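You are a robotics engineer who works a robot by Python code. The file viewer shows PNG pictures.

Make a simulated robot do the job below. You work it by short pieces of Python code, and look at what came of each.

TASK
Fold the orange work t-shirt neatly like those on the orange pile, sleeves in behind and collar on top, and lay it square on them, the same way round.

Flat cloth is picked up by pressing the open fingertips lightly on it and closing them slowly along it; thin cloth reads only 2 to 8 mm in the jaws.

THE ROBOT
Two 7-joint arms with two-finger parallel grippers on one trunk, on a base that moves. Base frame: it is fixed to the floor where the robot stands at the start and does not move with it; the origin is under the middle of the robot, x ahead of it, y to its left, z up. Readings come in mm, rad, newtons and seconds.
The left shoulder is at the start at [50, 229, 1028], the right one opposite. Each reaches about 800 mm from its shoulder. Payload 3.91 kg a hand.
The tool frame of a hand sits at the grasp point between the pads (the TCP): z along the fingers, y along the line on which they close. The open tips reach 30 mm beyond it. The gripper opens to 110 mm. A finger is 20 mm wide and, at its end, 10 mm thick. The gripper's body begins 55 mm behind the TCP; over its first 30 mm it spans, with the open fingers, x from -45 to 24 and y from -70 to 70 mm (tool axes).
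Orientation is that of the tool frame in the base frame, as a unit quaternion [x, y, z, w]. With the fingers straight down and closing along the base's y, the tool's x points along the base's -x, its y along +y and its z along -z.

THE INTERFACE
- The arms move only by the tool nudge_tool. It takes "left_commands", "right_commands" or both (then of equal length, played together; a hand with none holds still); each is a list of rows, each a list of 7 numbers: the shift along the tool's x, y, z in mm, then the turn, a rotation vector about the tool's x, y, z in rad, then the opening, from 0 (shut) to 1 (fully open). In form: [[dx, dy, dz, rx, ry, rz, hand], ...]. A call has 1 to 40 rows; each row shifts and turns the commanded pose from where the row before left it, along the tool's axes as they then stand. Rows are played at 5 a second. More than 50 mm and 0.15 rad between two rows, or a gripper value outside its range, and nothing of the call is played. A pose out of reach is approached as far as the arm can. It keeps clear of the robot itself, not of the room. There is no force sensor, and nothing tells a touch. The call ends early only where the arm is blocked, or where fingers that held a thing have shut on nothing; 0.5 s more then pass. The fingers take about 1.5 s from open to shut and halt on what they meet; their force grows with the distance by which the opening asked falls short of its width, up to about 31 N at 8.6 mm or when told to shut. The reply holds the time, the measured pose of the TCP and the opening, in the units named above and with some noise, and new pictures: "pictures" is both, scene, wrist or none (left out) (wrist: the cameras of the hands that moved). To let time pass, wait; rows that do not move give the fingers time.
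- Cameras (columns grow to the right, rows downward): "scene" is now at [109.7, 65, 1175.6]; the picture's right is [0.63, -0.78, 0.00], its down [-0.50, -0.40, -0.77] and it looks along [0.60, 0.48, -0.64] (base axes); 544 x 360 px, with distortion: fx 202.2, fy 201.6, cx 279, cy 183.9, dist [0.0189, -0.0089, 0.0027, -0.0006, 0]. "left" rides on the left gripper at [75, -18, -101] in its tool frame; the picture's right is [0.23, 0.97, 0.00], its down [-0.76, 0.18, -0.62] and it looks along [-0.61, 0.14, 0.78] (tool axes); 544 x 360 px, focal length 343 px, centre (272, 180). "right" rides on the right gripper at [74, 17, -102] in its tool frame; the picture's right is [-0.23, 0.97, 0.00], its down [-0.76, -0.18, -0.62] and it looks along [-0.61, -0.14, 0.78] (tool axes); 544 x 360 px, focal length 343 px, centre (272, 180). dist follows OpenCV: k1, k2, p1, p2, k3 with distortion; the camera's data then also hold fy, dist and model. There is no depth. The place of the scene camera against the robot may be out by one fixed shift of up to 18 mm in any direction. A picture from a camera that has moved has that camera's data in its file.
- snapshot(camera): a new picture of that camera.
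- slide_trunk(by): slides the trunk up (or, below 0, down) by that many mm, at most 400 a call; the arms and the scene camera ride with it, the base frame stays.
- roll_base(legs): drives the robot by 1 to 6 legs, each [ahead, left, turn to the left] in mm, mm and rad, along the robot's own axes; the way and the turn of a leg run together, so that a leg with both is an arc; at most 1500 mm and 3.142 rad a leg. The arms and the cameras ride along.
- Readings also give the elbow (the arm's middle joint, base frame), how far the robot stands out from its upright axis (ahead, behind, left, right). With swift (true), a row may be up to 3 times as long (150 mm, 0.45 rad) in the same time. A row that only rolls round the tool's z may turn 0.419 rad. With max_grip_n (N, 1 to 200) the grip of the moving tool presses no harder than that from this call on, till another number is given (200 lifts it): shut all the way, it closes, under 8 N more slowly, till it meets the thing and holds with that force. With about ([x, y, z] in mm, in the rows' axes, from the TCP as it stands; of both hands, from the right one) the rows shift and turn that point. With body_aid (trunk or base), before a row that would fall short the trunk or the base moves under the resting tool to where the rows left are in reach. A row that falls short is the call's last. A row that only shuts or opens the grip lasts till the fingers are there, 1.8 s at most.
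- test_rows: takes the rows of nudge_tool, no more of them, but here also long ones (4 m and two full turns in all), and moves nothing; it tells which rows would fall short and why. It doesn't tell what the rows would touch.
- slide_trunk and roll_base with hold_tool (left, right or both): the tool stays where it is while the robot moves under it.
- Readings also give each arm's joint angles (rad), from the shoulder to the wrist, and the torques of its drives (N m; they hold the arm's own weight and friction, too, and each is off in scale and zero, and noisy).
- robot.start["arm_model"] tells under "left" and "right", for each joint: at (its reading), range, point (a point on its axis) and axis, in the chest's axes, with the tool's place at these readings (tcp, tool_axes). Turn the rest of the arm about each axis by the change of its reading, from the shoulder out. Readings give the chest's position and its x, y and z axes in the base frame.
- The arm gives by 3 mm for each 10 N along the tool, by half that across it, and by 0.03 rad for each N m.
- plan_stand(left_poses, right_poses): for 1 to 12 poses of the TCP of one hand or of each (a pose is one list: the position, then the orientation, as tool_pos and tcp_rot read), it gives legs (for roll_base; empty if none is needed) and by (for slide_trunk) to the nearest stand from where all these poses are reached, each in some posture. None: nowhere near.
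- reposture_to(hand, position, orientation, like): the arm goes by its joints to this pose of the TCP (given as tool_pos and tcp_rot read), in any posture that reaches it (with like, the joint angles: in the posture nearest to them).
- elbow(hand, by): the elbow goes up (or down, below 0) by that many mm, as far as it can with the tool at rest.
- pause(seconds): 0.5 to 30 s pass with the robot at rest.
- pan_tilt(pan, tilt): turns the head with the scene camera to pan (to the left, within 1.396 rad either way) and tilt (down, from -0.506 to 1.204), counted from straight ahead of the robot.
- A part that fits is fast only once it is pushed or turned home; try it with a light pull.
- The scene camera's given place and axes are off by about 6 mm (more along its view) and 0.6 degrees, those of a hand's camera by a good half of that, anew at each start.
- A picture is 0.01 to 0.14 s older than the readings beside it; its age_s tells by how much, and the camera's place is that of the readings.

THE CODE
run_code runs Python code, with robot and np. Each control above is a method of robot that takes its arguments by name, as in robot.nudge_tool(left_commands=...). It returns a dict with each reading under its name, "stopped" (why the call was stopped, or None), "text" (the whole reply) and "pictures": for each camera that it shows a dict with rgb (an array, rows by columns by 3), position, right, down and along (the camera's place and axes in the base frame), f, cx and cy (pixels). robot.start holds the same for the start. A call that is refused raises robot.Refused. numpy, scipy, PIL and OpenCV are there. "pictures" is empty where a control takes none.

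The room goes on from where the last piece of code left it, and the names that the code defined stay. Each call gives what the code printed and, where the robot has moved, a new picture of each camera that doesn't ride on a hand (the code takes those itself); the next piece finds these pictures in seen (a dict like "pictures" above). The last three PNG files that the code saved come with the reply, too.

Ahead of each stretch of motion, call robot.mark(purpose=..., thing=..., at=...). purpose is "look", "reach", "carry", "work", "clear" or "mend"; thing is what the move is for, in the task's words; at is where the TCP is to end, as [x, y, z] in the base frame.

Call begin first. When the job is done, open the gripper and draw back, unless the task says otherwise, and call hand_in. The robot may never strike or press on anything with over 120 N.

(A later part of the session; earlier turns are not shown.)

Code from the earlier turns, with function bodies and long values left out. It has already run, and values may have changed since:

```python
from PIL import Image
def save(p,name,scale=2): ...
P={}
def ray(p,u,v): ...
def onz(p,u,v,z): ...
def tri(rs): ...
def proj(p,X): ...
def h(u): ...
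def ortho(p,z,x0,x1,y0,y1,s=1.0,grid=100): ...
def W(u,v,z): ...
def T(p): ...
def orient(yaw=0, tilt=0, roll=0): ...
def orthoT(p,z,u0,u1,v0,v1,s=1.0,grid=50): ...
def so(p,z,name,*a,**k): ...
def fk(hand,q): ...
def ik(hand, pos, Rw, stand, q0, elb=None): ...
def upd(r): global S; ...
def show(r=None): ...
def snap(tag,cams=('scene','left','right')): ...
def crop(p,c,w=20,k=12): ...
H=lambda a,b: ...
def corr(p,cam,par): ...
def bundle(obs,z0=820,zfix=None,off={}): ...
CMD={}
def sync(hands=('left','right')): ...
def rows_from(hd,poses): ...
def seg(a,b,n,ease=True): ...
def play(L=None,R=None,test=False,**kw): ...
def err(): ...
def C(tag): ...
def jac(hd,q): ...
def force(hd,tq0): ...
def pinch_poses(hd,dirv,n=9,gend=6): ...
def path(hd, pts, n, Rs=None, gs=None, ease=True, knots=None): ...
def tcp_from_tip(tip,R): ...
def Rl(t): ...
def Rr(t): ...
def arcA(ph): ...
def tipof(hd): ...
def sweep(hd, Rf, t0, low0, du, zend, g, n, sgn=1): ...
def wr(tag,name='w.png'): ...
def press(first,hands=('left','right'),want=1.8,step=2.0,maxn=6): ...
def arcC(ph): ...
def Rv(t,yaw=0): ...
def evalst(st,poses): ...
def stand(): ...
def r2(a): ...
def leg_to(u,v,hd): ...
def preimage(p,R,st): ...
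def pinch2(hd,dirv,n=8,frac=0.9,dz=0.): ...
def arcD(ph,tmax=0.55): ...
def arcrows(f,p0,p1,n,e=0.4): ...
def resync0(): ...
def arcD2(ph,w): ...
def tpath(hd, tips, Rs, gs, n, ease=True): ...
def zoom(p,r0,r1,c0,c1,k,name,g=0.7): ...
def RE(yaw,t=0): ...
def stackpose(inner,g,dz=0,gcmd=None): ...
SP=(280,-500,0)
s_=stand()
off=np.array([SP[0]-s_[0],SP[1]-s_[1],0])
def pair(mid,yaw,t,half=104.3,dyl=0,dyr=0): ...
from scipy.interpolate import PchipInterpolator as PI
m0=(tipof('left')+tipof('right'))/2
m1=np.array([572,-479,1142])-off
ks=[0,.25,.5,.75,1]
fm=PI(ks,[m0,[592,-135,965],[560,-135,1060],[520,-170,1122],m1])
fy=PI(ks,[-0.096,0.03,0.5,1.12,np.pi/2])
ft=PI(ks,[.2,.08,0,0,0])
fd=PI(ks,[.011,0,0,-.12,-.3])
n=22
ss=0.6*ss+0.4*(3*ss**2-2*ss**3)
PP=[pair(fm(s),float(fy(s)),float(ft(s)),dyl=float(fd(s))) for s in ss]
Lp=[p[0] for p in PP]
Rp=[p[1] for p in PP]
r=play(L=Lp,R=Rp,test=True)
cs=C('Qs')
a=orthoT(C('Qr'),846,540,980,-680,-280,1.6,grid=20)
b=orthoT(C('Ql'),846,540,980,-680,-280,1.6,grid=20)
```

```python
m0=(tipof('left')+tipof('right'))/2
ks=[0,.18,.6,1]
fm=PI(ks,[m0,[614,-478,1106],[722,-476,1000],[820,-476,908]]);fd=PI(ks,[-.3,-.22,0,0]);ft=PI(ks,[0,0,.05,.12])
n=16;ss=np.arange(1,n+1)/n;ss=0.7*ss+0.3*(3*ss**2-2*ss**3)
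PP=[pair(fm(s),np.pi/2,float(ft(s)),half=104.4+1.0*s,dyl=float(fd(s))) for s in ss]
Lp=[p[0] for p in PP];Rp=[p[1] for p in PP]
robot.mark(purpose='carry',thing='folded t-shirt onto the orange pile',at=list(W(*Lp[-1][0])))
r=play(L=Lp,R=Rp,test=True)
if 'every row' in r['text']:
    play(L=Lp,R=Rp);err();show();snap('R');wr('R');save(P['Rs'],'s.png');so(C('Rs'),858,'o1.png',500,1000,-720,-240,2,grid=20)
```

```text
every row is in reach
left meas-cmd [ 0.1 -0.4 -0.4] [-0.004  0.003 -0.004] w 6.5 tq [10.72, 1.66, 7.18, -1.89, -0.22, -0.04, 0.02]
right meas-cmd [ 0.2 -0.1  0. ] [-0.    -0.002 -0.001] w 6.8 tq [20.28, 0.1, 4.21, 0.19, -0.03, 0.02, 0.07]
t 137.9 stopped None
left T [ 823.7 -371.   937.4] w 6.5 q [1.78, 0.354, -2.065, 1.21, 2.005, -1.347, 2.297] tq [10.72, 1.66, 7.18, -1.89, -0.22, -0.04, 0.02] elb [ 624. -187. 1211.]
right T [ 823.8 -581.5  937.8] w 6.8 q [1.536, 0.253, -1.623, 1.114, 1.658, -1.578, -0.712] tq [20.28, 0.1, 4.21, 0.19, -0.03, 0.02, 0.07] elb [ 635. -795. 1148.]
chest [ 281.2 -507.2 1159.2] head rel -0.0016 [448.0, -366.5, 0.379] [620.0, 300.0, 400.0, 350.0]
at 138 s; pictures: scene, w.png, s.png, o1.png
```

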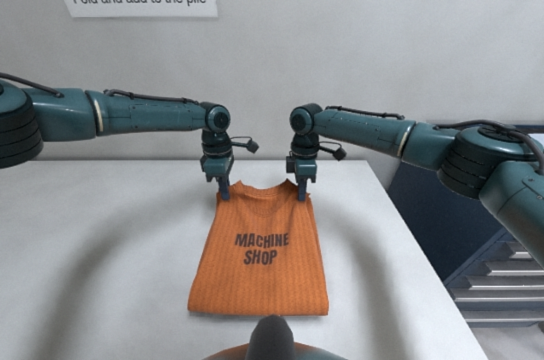

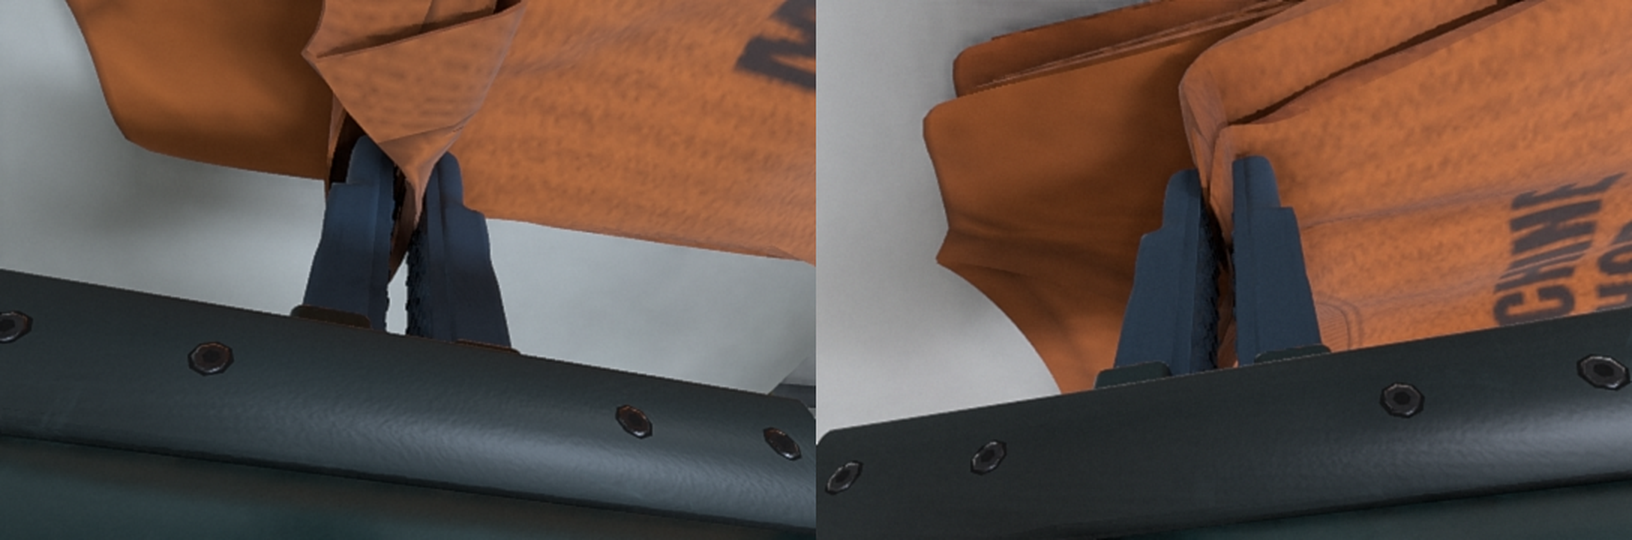

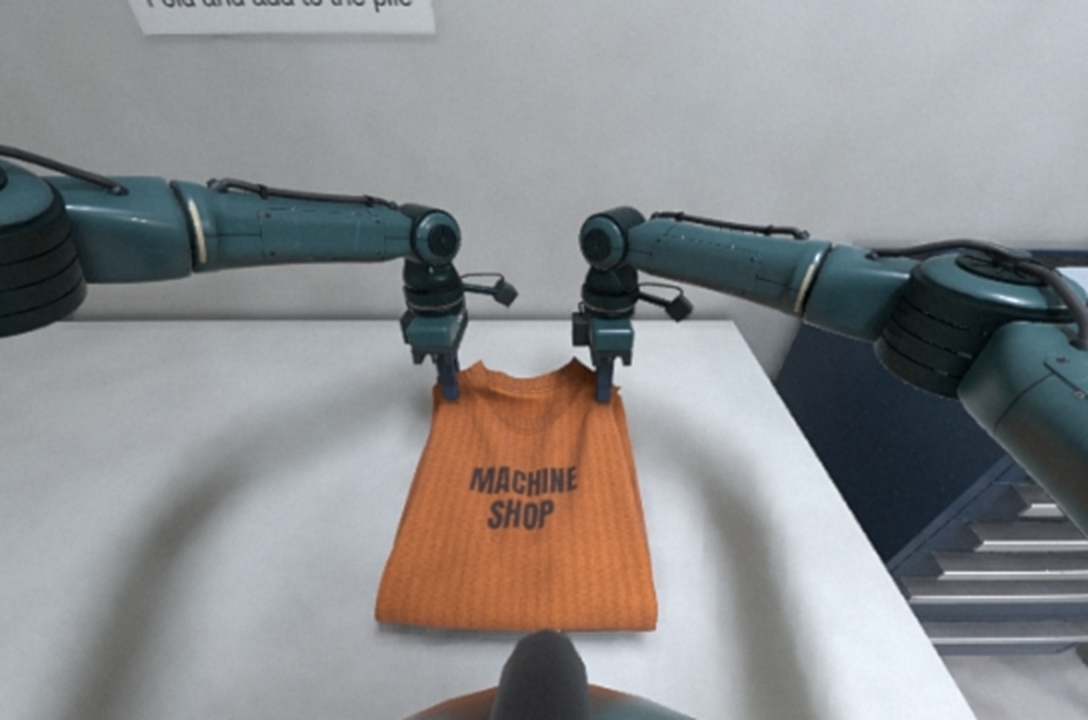

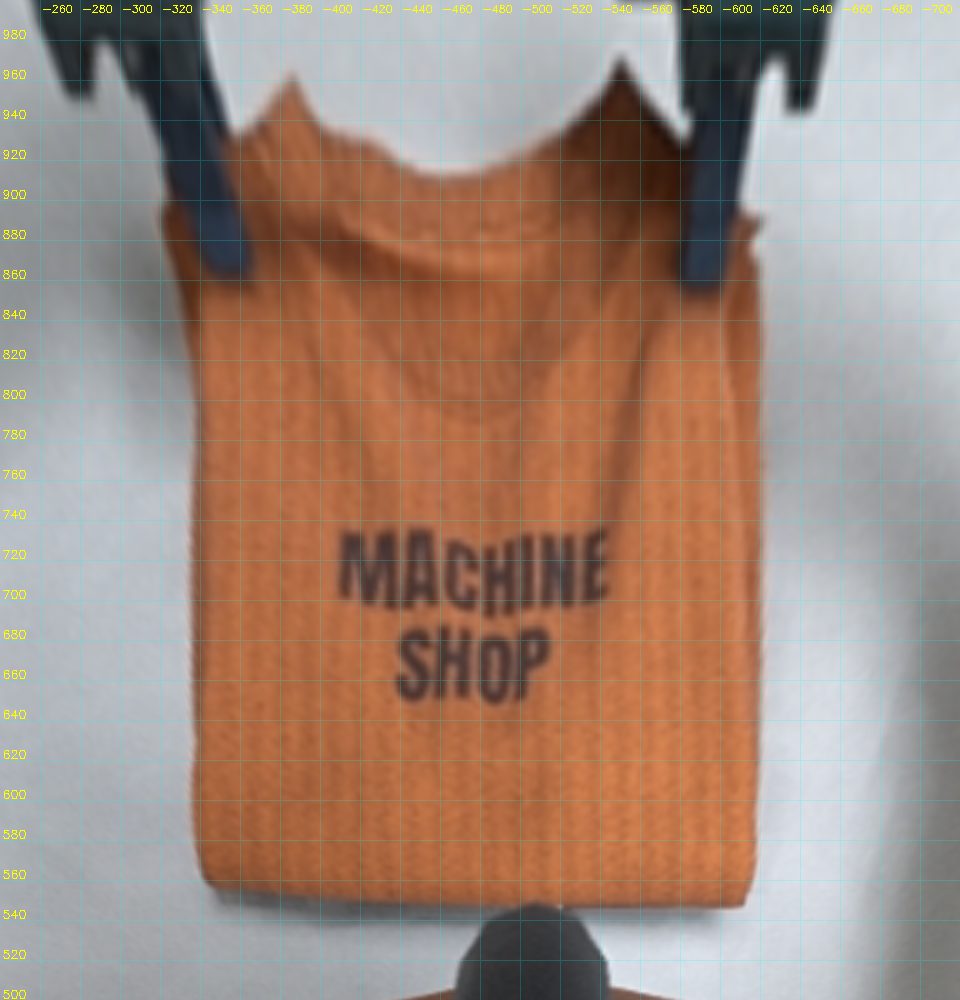

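```python
m0=(tipof('left')+tipof('right'))/2
ks=[0,.55,1]
fm=PI(ks,[m0,[855,-476,880],[871,-476,860]])
n=7;ss=np.arange(1,n+1)/n;ss=0.4*ss+0.6*(3*ss**2-2*ss**3)
PP=[pair(fm(s),np.pi/2,0.12,half=105.4) for s in ss]
Lp=[p[0] for p in PP];Rp=[p[1] for p in PP]
robot.mark(purpose='carry',thing='folded t-shirt onto the orange pile',at=list(W(*Lp[-1][0])))
r=play(L=Lp,R=Rp,test=True)
if 'every row' in r['text']:
    play(L=Lp,R=Rp);err();show();snap('U');wr('U');zoom(P['Us'],150,330,170,350,6,'s.png',1);so(C('Us'),858,'o1.png',500,1000,-720,-240,2,grid=20)
```

```text
every row is in reach
left meas-cmd [-2.7 -0.2  7.8] [0.002 0.002 0.003] w 8.0 tq [7.64, 1.01, 3.01, -2.57, -1.15, 1.06, -0.1]
right meas-cmd [-3.2  1.1  8.8] [0.008 0.004 0.001] w 7.5 tq [14.49, 0.22, 0.79, -1.33, -0.99, 1.37, 0.06]
t 139.7 stopped None
left T [ 871.8 -370.8  897.6] w 8.0 q [1.609, 0.187, -2.037, 0.784, 1.998, -1.391, 2.096] tq [7.64, 1.01, 3.01, -2.57, -1.15, 1.06, -0.1] elb [ 640. -239. 1163.]
right T [ 871.4 -580.3  898.6] w 7.5 q [1.456, 0.042, -1.621, 0.627, 1.623, -1.548, -0.991] tq [14.49, 0.22, 0.79, -1.33, -0.99, 1.37, 0.06] elb [ 639. -729. 1123.]
chest [ 277.7 -507.3 1159.4] head rel -0.0016 [447.9, -366.5, 0.379] [660.0, 300.0, 340.0, 300.0]
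at 140 s; pictures: scene, w.png, s.png, o1.png
```

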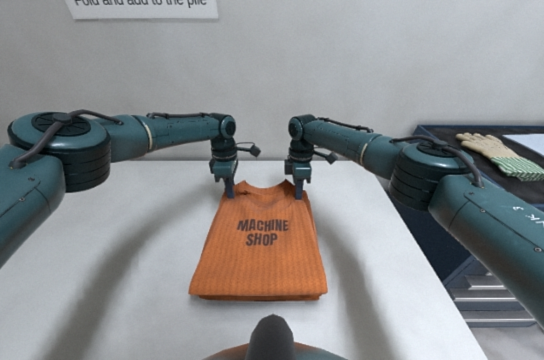

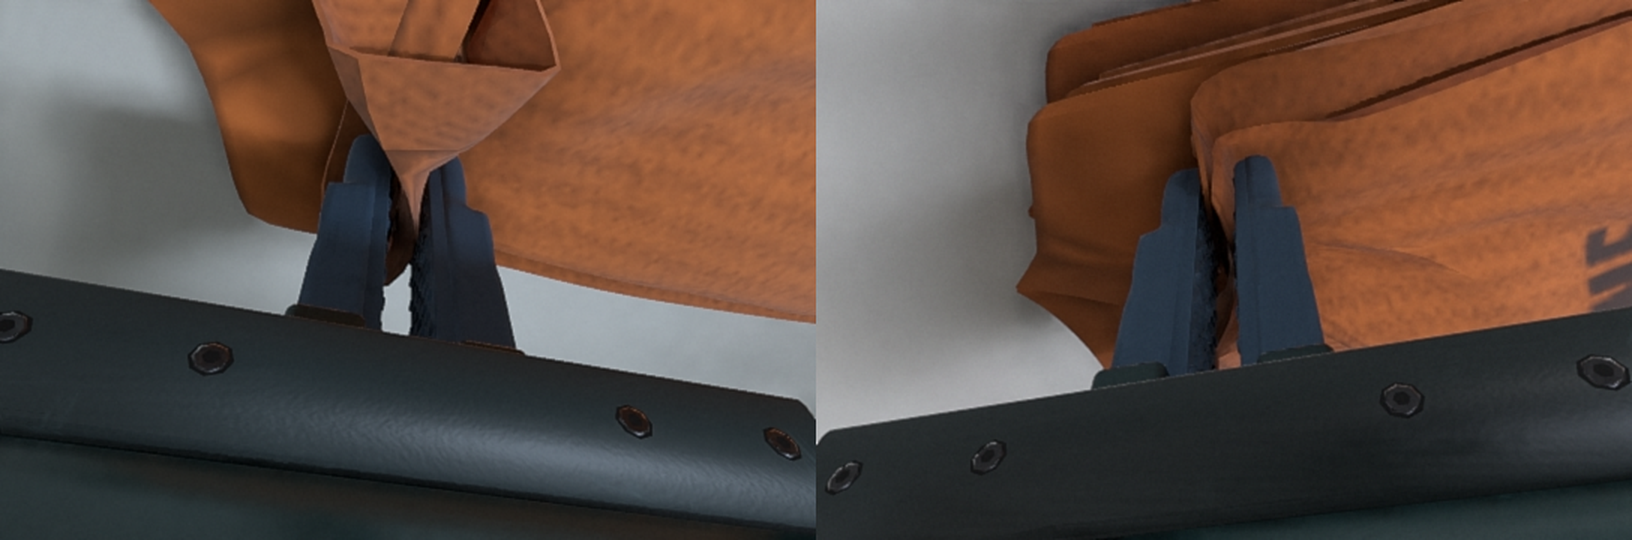

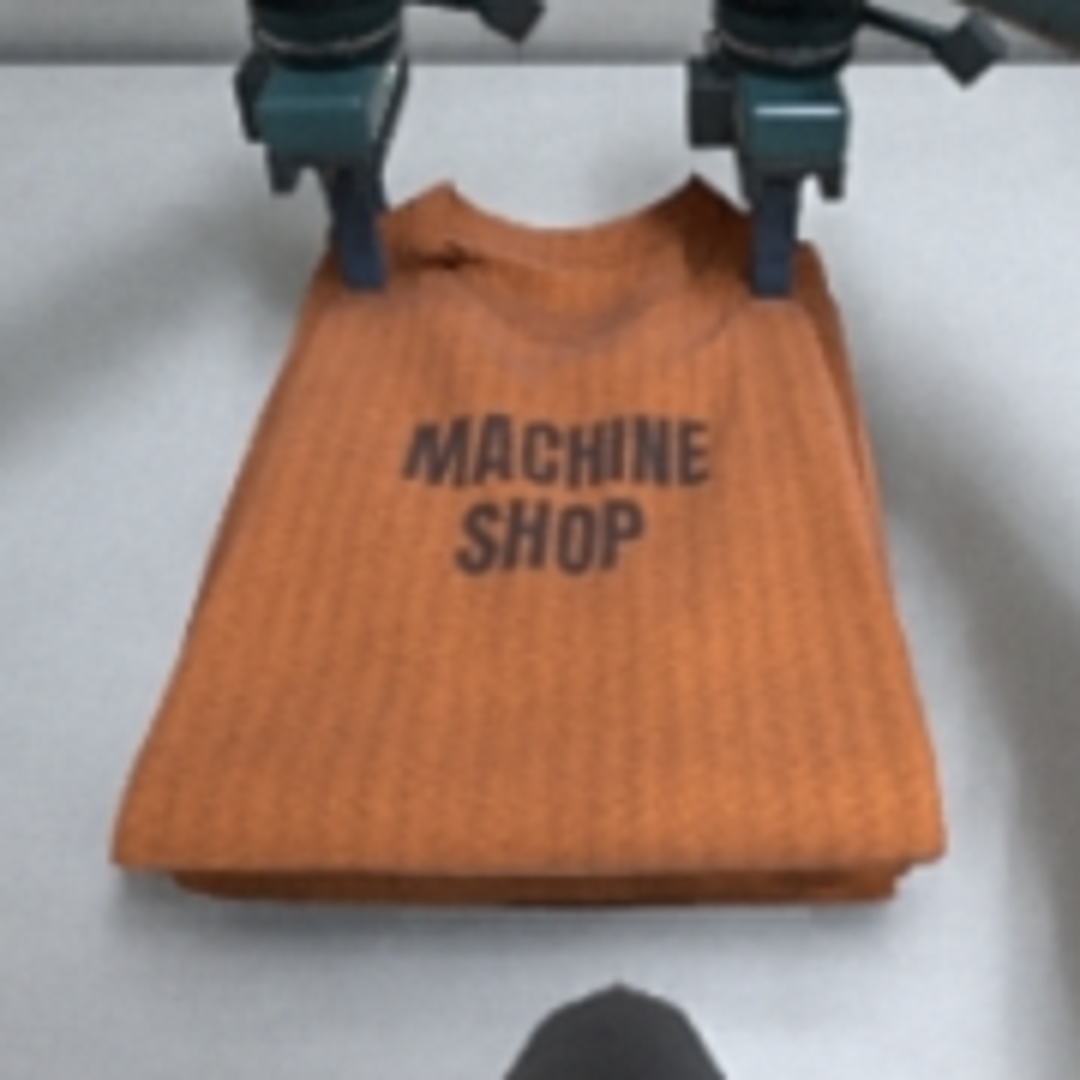

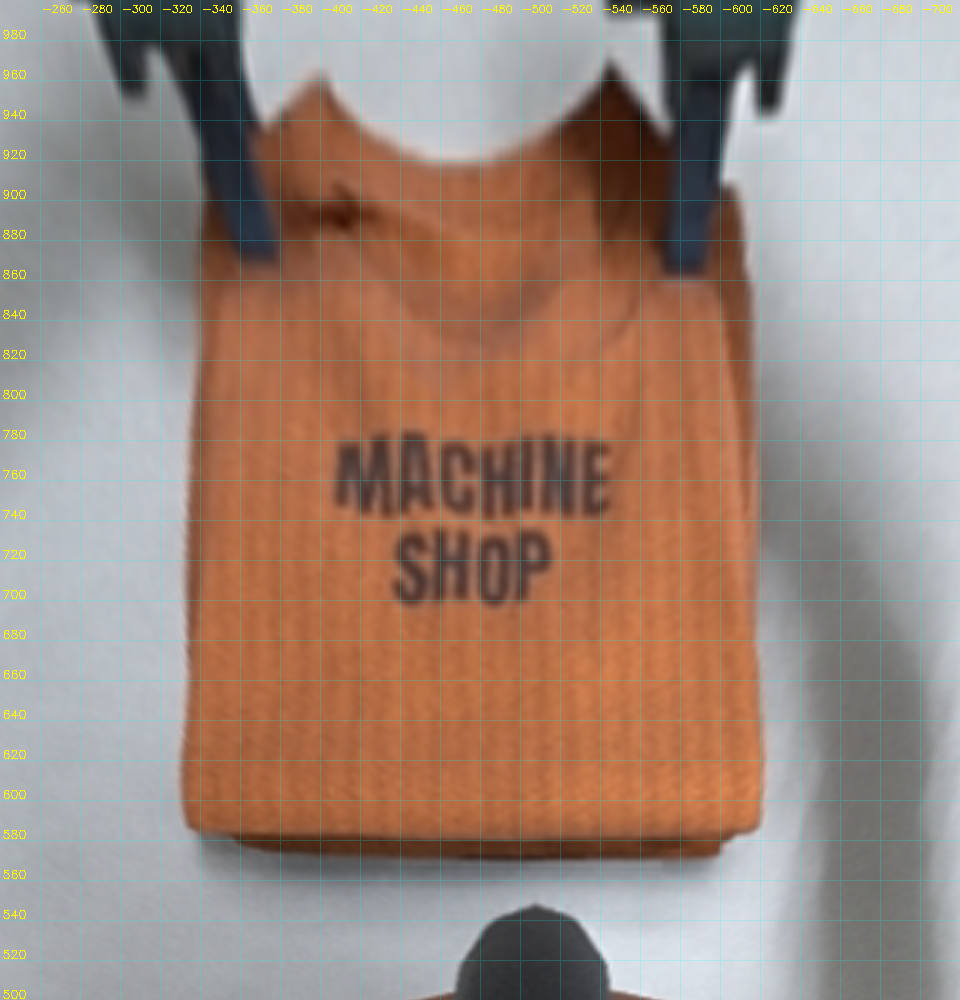

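```python
PP=[pair((873,-476,867),np.pi/2,.11,half=105.4),pair((876,-476,871),np.pi/2,.1,half=105.4),pair((878,-476,870),np.pi/2,.08,half=105.4),pair((878,-476,867),np.pi/2,.06,half=105.4)]
Lp=[p[0] for p in PP];Rp=[p[1] for p in PP];n=7
for i in range(1,n+2):
    g=8+40*min(i,n)/n;gp=8+40*np.clip((i-0.8)/n,0,1)
    a,b=pair((878+(gp-8)/2,-476,866),np.pi/2,.06*(1-min(i,n)/n),half=105.4)
    Lp.append((a[0],a[1],g));Rp.append((b[0],b[1],g))
robot.mark(purpose='clear',thing='folded t-shirt on the orange pile',at=list(W(*Lp[-1][0])))
r=play(L=Lp,R=Rp,test=True)
if 'every row' in r['text']:
    play(L=Lp,R=Rp);err();snap('V');wr('V');zoom(P['Vs'],150,330,170,350,6,'s.png',1)
```

```text
every row is in reach
left meas-cmd [-0.8  1.   1.2] [0.001 0.003 0.002] w 47.8 tq [10.61, 0.33, 5.47, -2.55, -0.23, 0.14, -0.11]
right meas-cmd [-1.3  0.2  2.9] [0.003 0.002 0.002] w 48.5 tq [18.26, -0.64, 2.0, -0.79, -0.34, 0.64, 0.03]
at 143 s; pictures: scene, w.png, s.png
```

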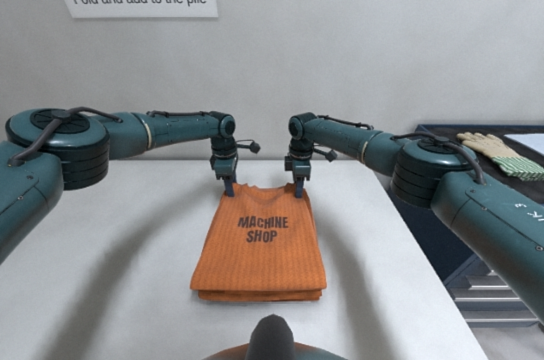

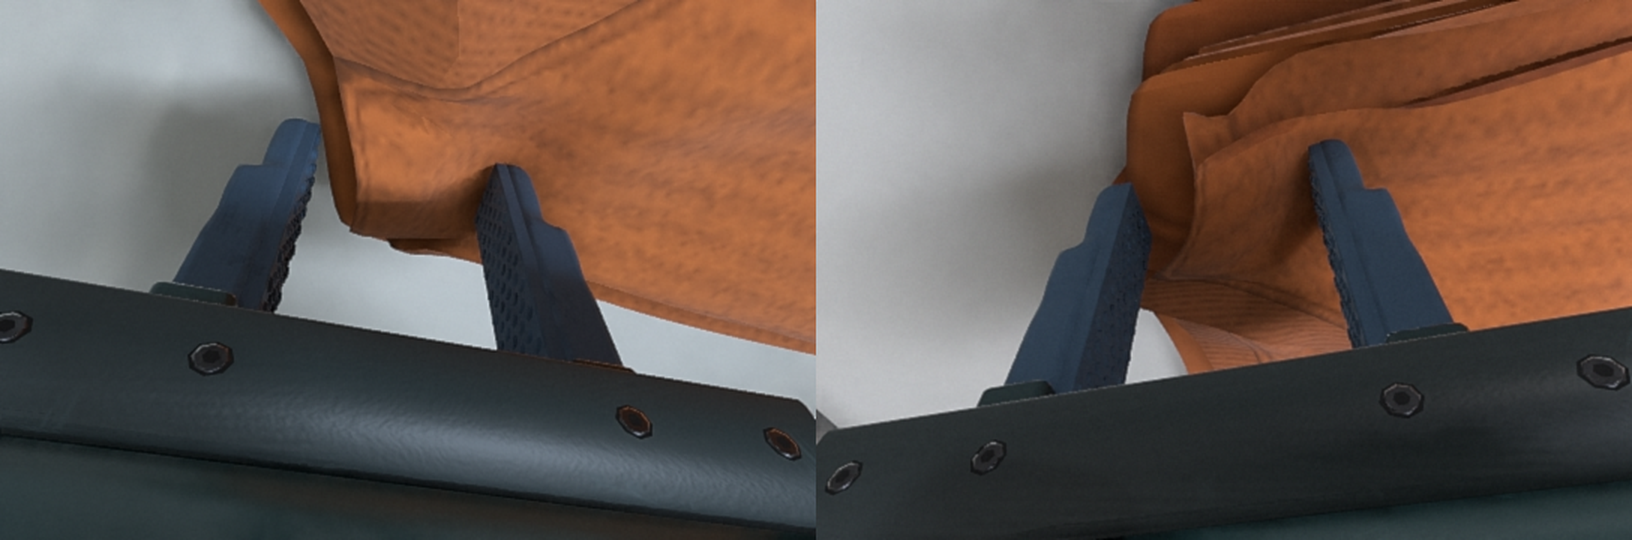

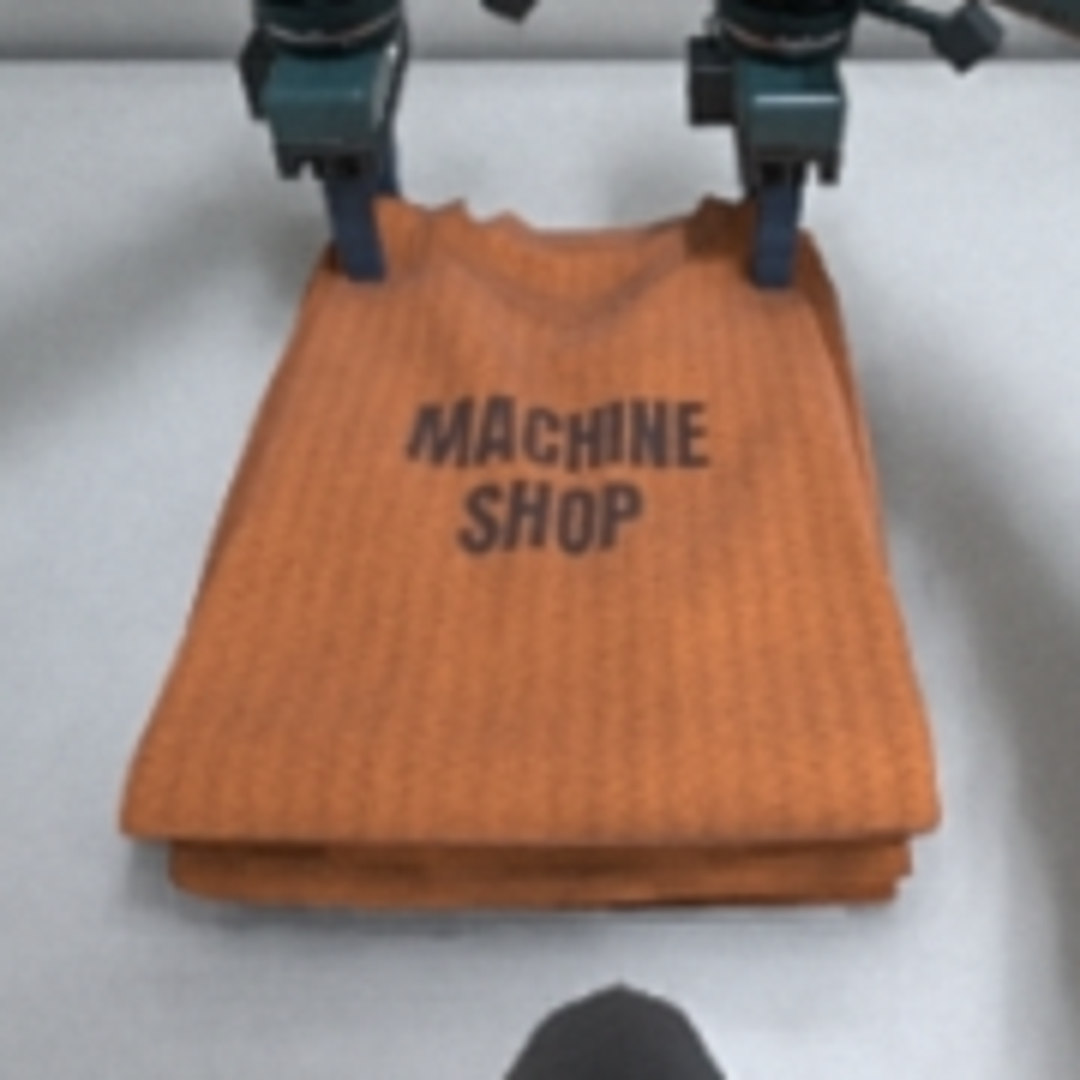

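```python
Lp=seg(CMD['left'],(CMD['left'][0]+[0,0,45],CMD['left'][1],48),5);Rp=seg(CMD['right'],(CMD['right'][0]+[0,0,45],CMD['right'][1],48),5)
robot.mark(purpose='clear',thing='folded t-shirt on the orange pile',at=list(W(*Lp[-1][0])))
play(L=Lp,R=Rp);err();snap('X');wr('X');zoom(P['Xs'],150,330,170,350,6,'s.png',1);so(C('Xs'),872,'o1.png',500,1000,-720,-240,2,grid=20)
```

```text
left meas-cmd [-0.1  0.7  0.2] [0.    0.    0.002] w 47.5 tq [10.84, 0.61, 5.84, -2.5, -0.08, -0.02, -0.11]
right meas-cmd [-0.1 -0.   0.6] [ 0.004 -0.002 -0.001] w 48.0 tq [21.12, -0.77, 2.99, -0.32, 0.04, -0.07, 0.04]
at 144 s; pictures: scene, w.png, s.png, o1.png
```

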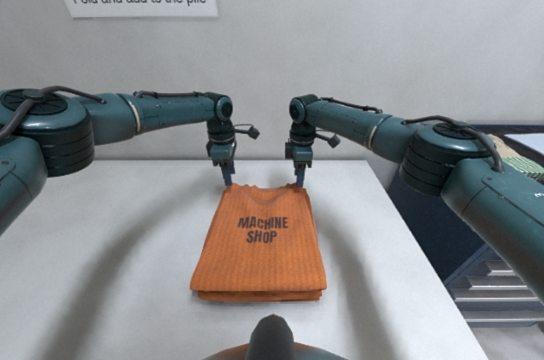

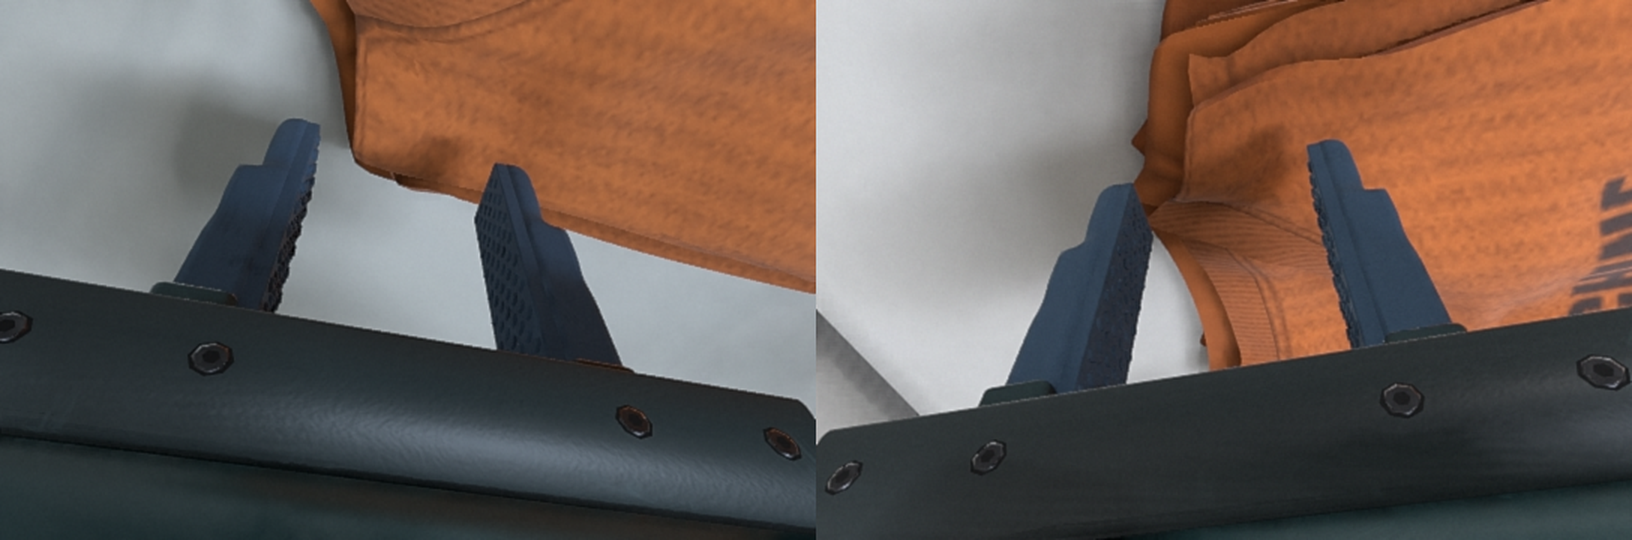

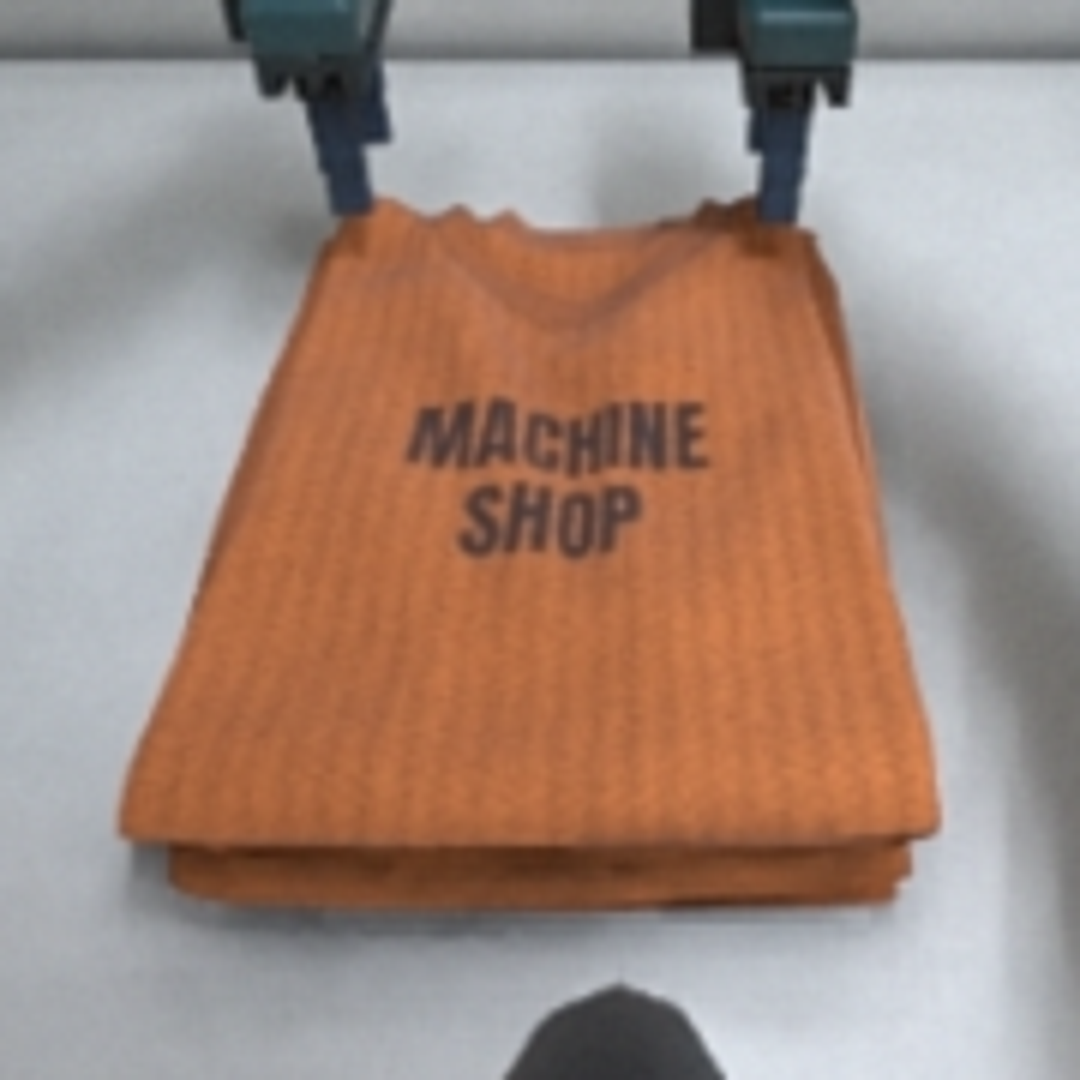

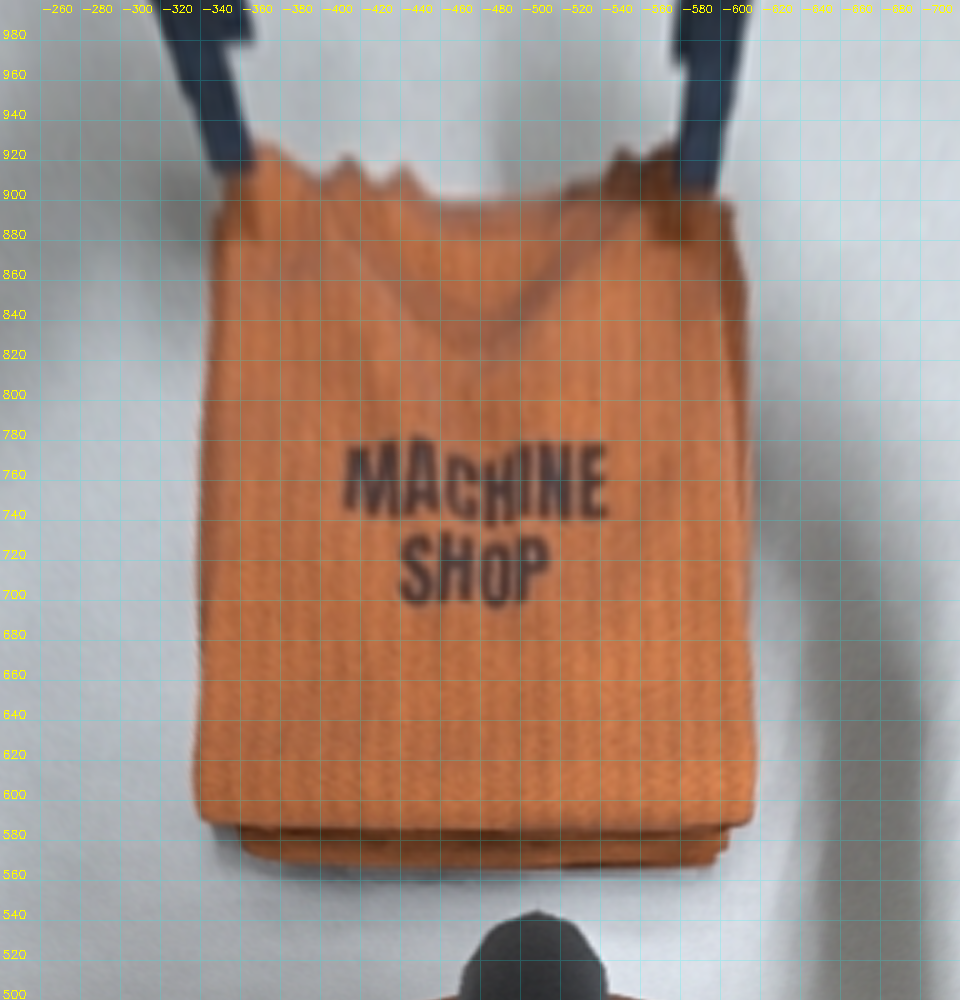

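```python
cs,cl,cr=C('Xs'),C('Xl'),C('Xr')
for nm,a,b in [('hem corner R',(cs,305.9,188.1),(cr,248.5,38)),('collar pt R',(cs,288,182.8),(cr,223,145)),('shoulder L',(cs,233.8,182.6),(cl,237,60)),('E of print',(cs,287,217),(cr,522,119))]:
    x,e=tri([ray(*a),ray(*b)]);print(nm,T(x).round(),e)
zoom(P['Xr'],0,250,150,544,3,'r.png',.8);zoom(P['Xl'],0,220,150,544,3,'l.png',.8);zoom(P['Xs'],165,225,210,325,10,'s.png',.9)
```

```text
hem corner R [ 903. -609.  868.] [np.float64(1.1), np.float64(1.1)]
collar pt R [ 934. -552.  866.] [np.float64(1.3), np.float64(1.3)]
shoulder L [ 916. -378.  880.] [np.float64(2.4), np.float64(2.4)]
E of print [ 773. -541.  878.] [np.float64(1.8), np.float64(1.8)]
at 144 s; pictures: r.png, l.png, s.png
```

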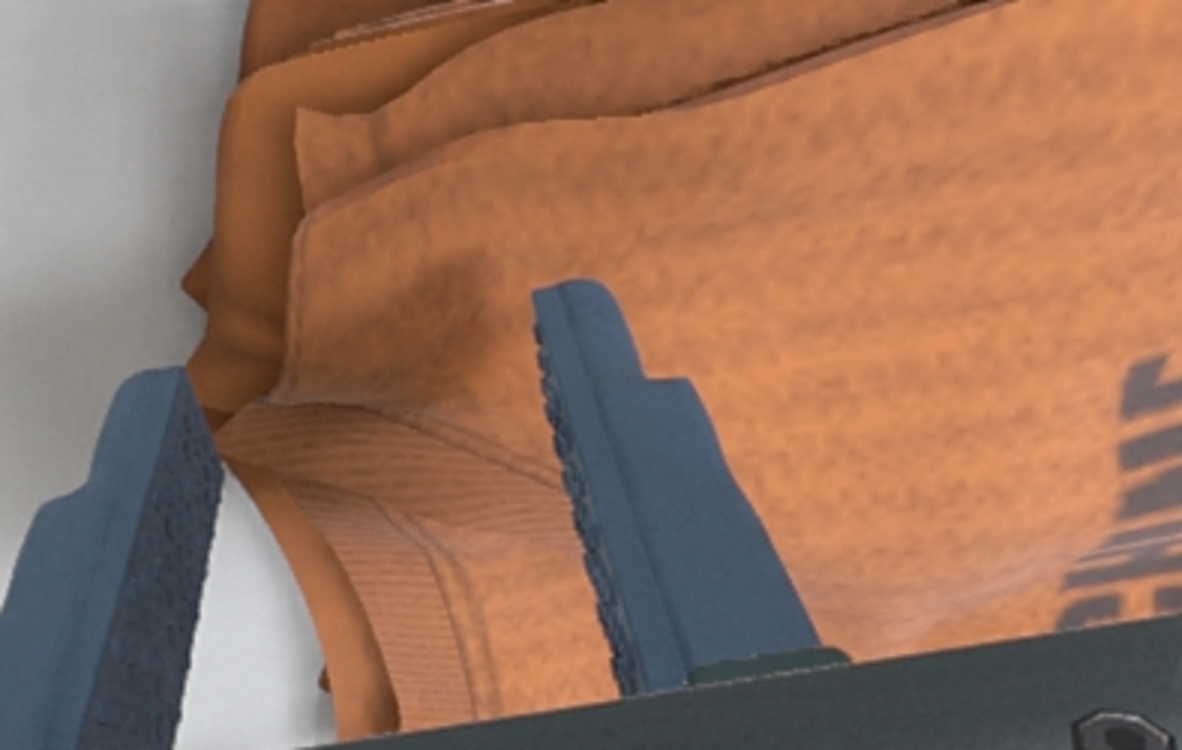

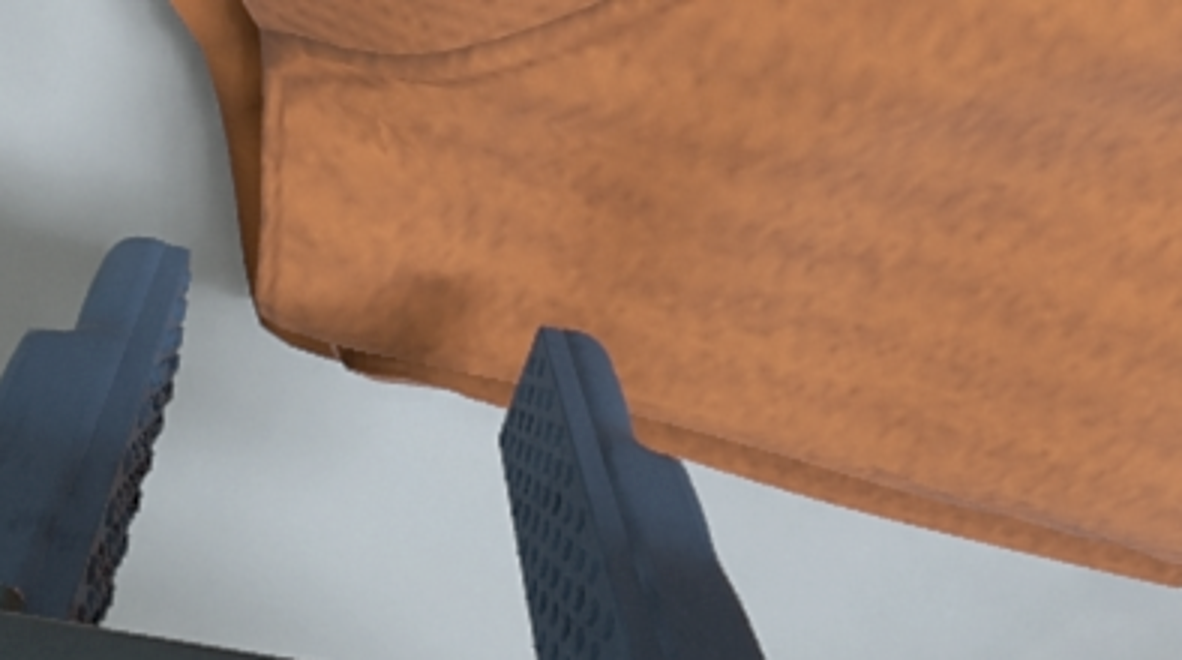

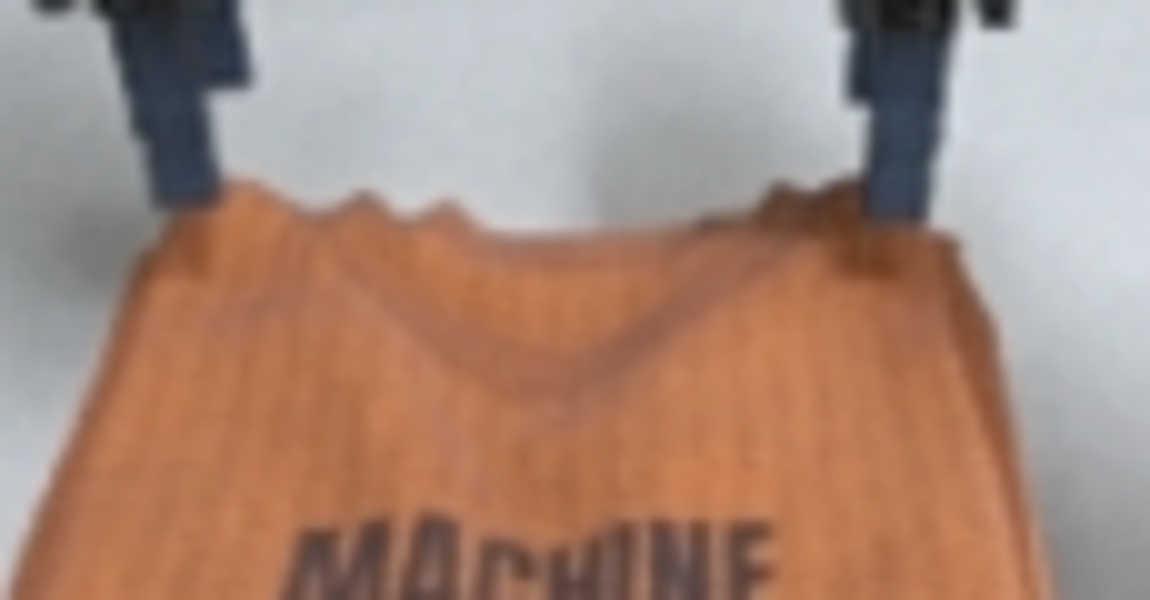

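```python
Lp=path('left',[(860,-345,1000),(700,-270,1060)],10,Rs=[RE(np.pi/2-.05),RE(np.pi/2-.3)],gs=[70,110]);Rp=path('right',[(860,-610,1000),(700,-690,1060)],10,gs=[70,110])
robot.mark(purpose='clear',thing='folded t-shirt on the orange pile',at=list(W(*Lp[-1][0])))
r=play(L=Lp,R=Rp,test=True)
if 'every row' in r['text']:
    play(L=Lp,R=Rp);show();snap('Y');save(P['Yr'],'r.png');zoom(P['Ys'],150,330,170,350,6,'s.png',1)
    a=orthoT(C('Ys'),868,520,980,-680,-280,1.7,grid=20);b=orthoT(C('Cs'),846,520,980,-680,-280,1.7,grid=20)
    Image.fromarray(np.hstack([a,b])).save('o1.png')
```

```text
every row is in reach
t 146.4 stopped None
left T [ 699.4 -269.7 1060. ] w 109.8 q [2.201, 0.915, -2.054, 1.939, 1.923, -1.473, 2.189] tq [6.46, -3.03, 8.0, -1.85, -0.22, 0.04, -0.11] elb [ 502.  -43. 1271.]
right T [ 699.9 -689.7 1060.9] w 110.0 q [1.801, 0.815, -1.555, 1.92, 1.782, -1.688, -0.452] tq [14.0, -1.22, 4.47, -1.2, 0.09, -0.11, 0.0] elb [ 551. -949. 1211.]
chest [ 281.1 -507.1 1158.8] head rel -0.0016 [448.0, -366.5, 0.379] [490.0, 300.0, 540.0, 500.0]
at 146 s; pictures: scene, r.png, s.png, o1.png
```

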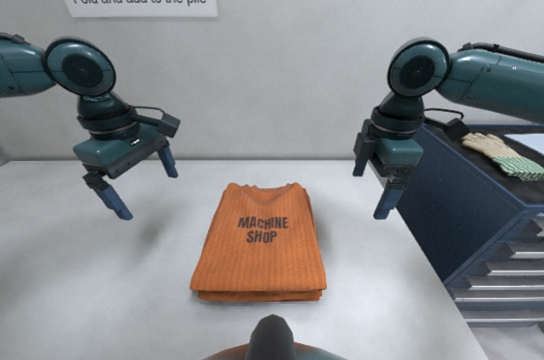

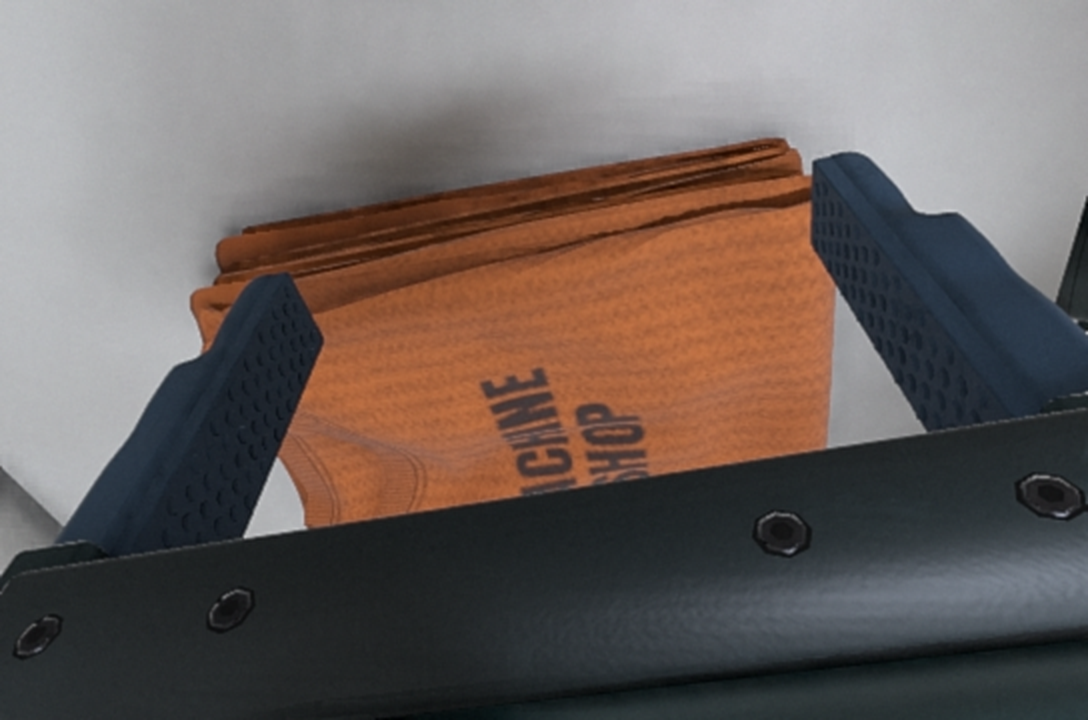

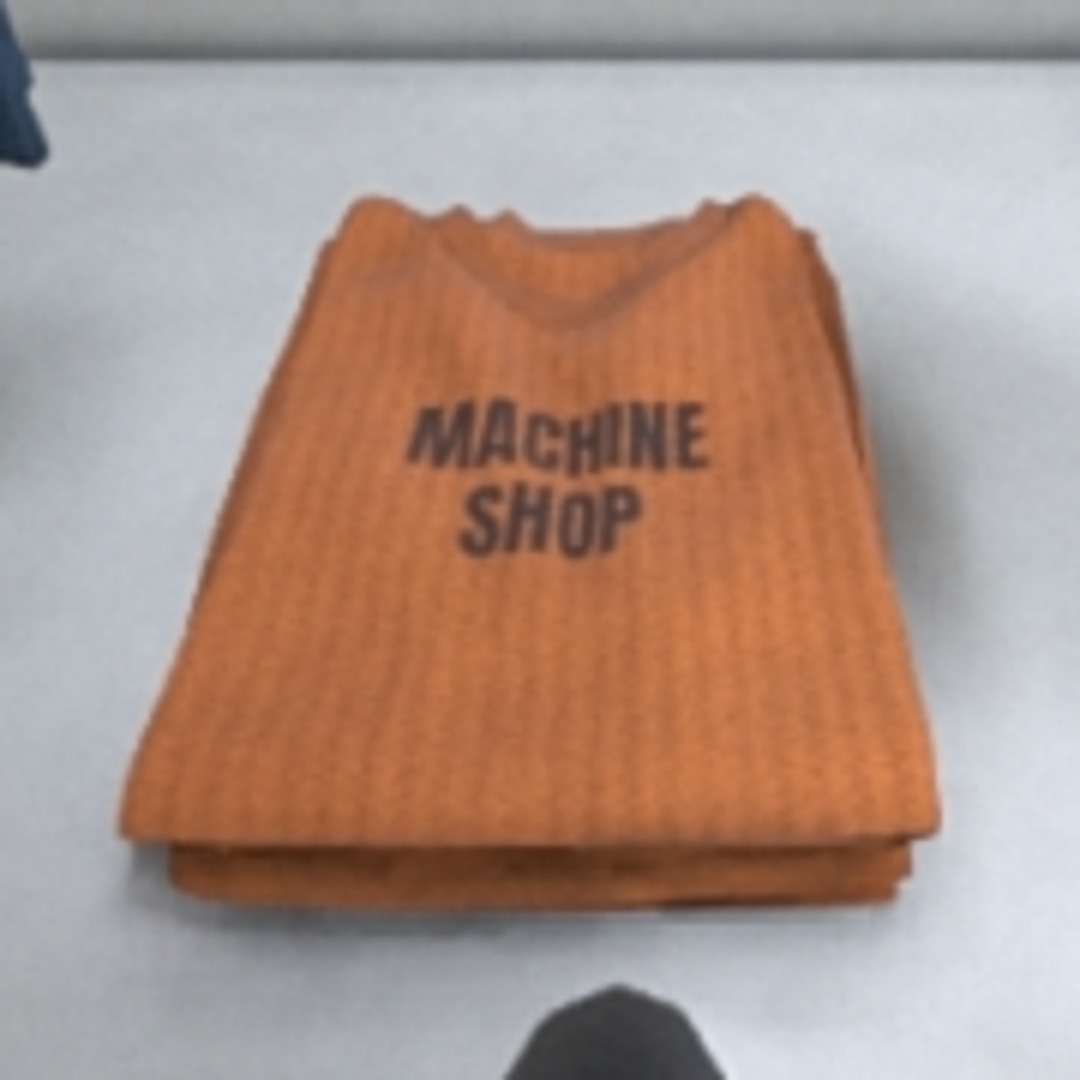

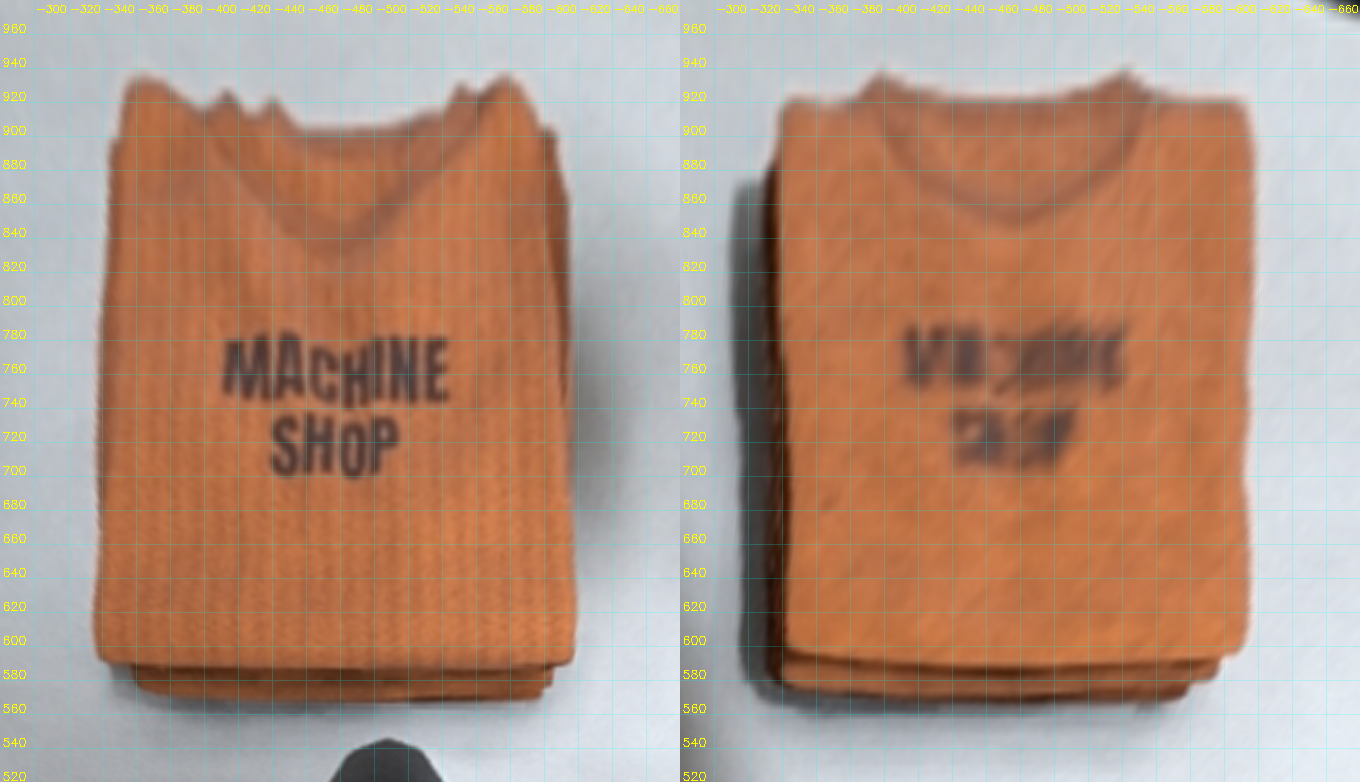

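Request:
hand_in()

```text
Handed in.
```

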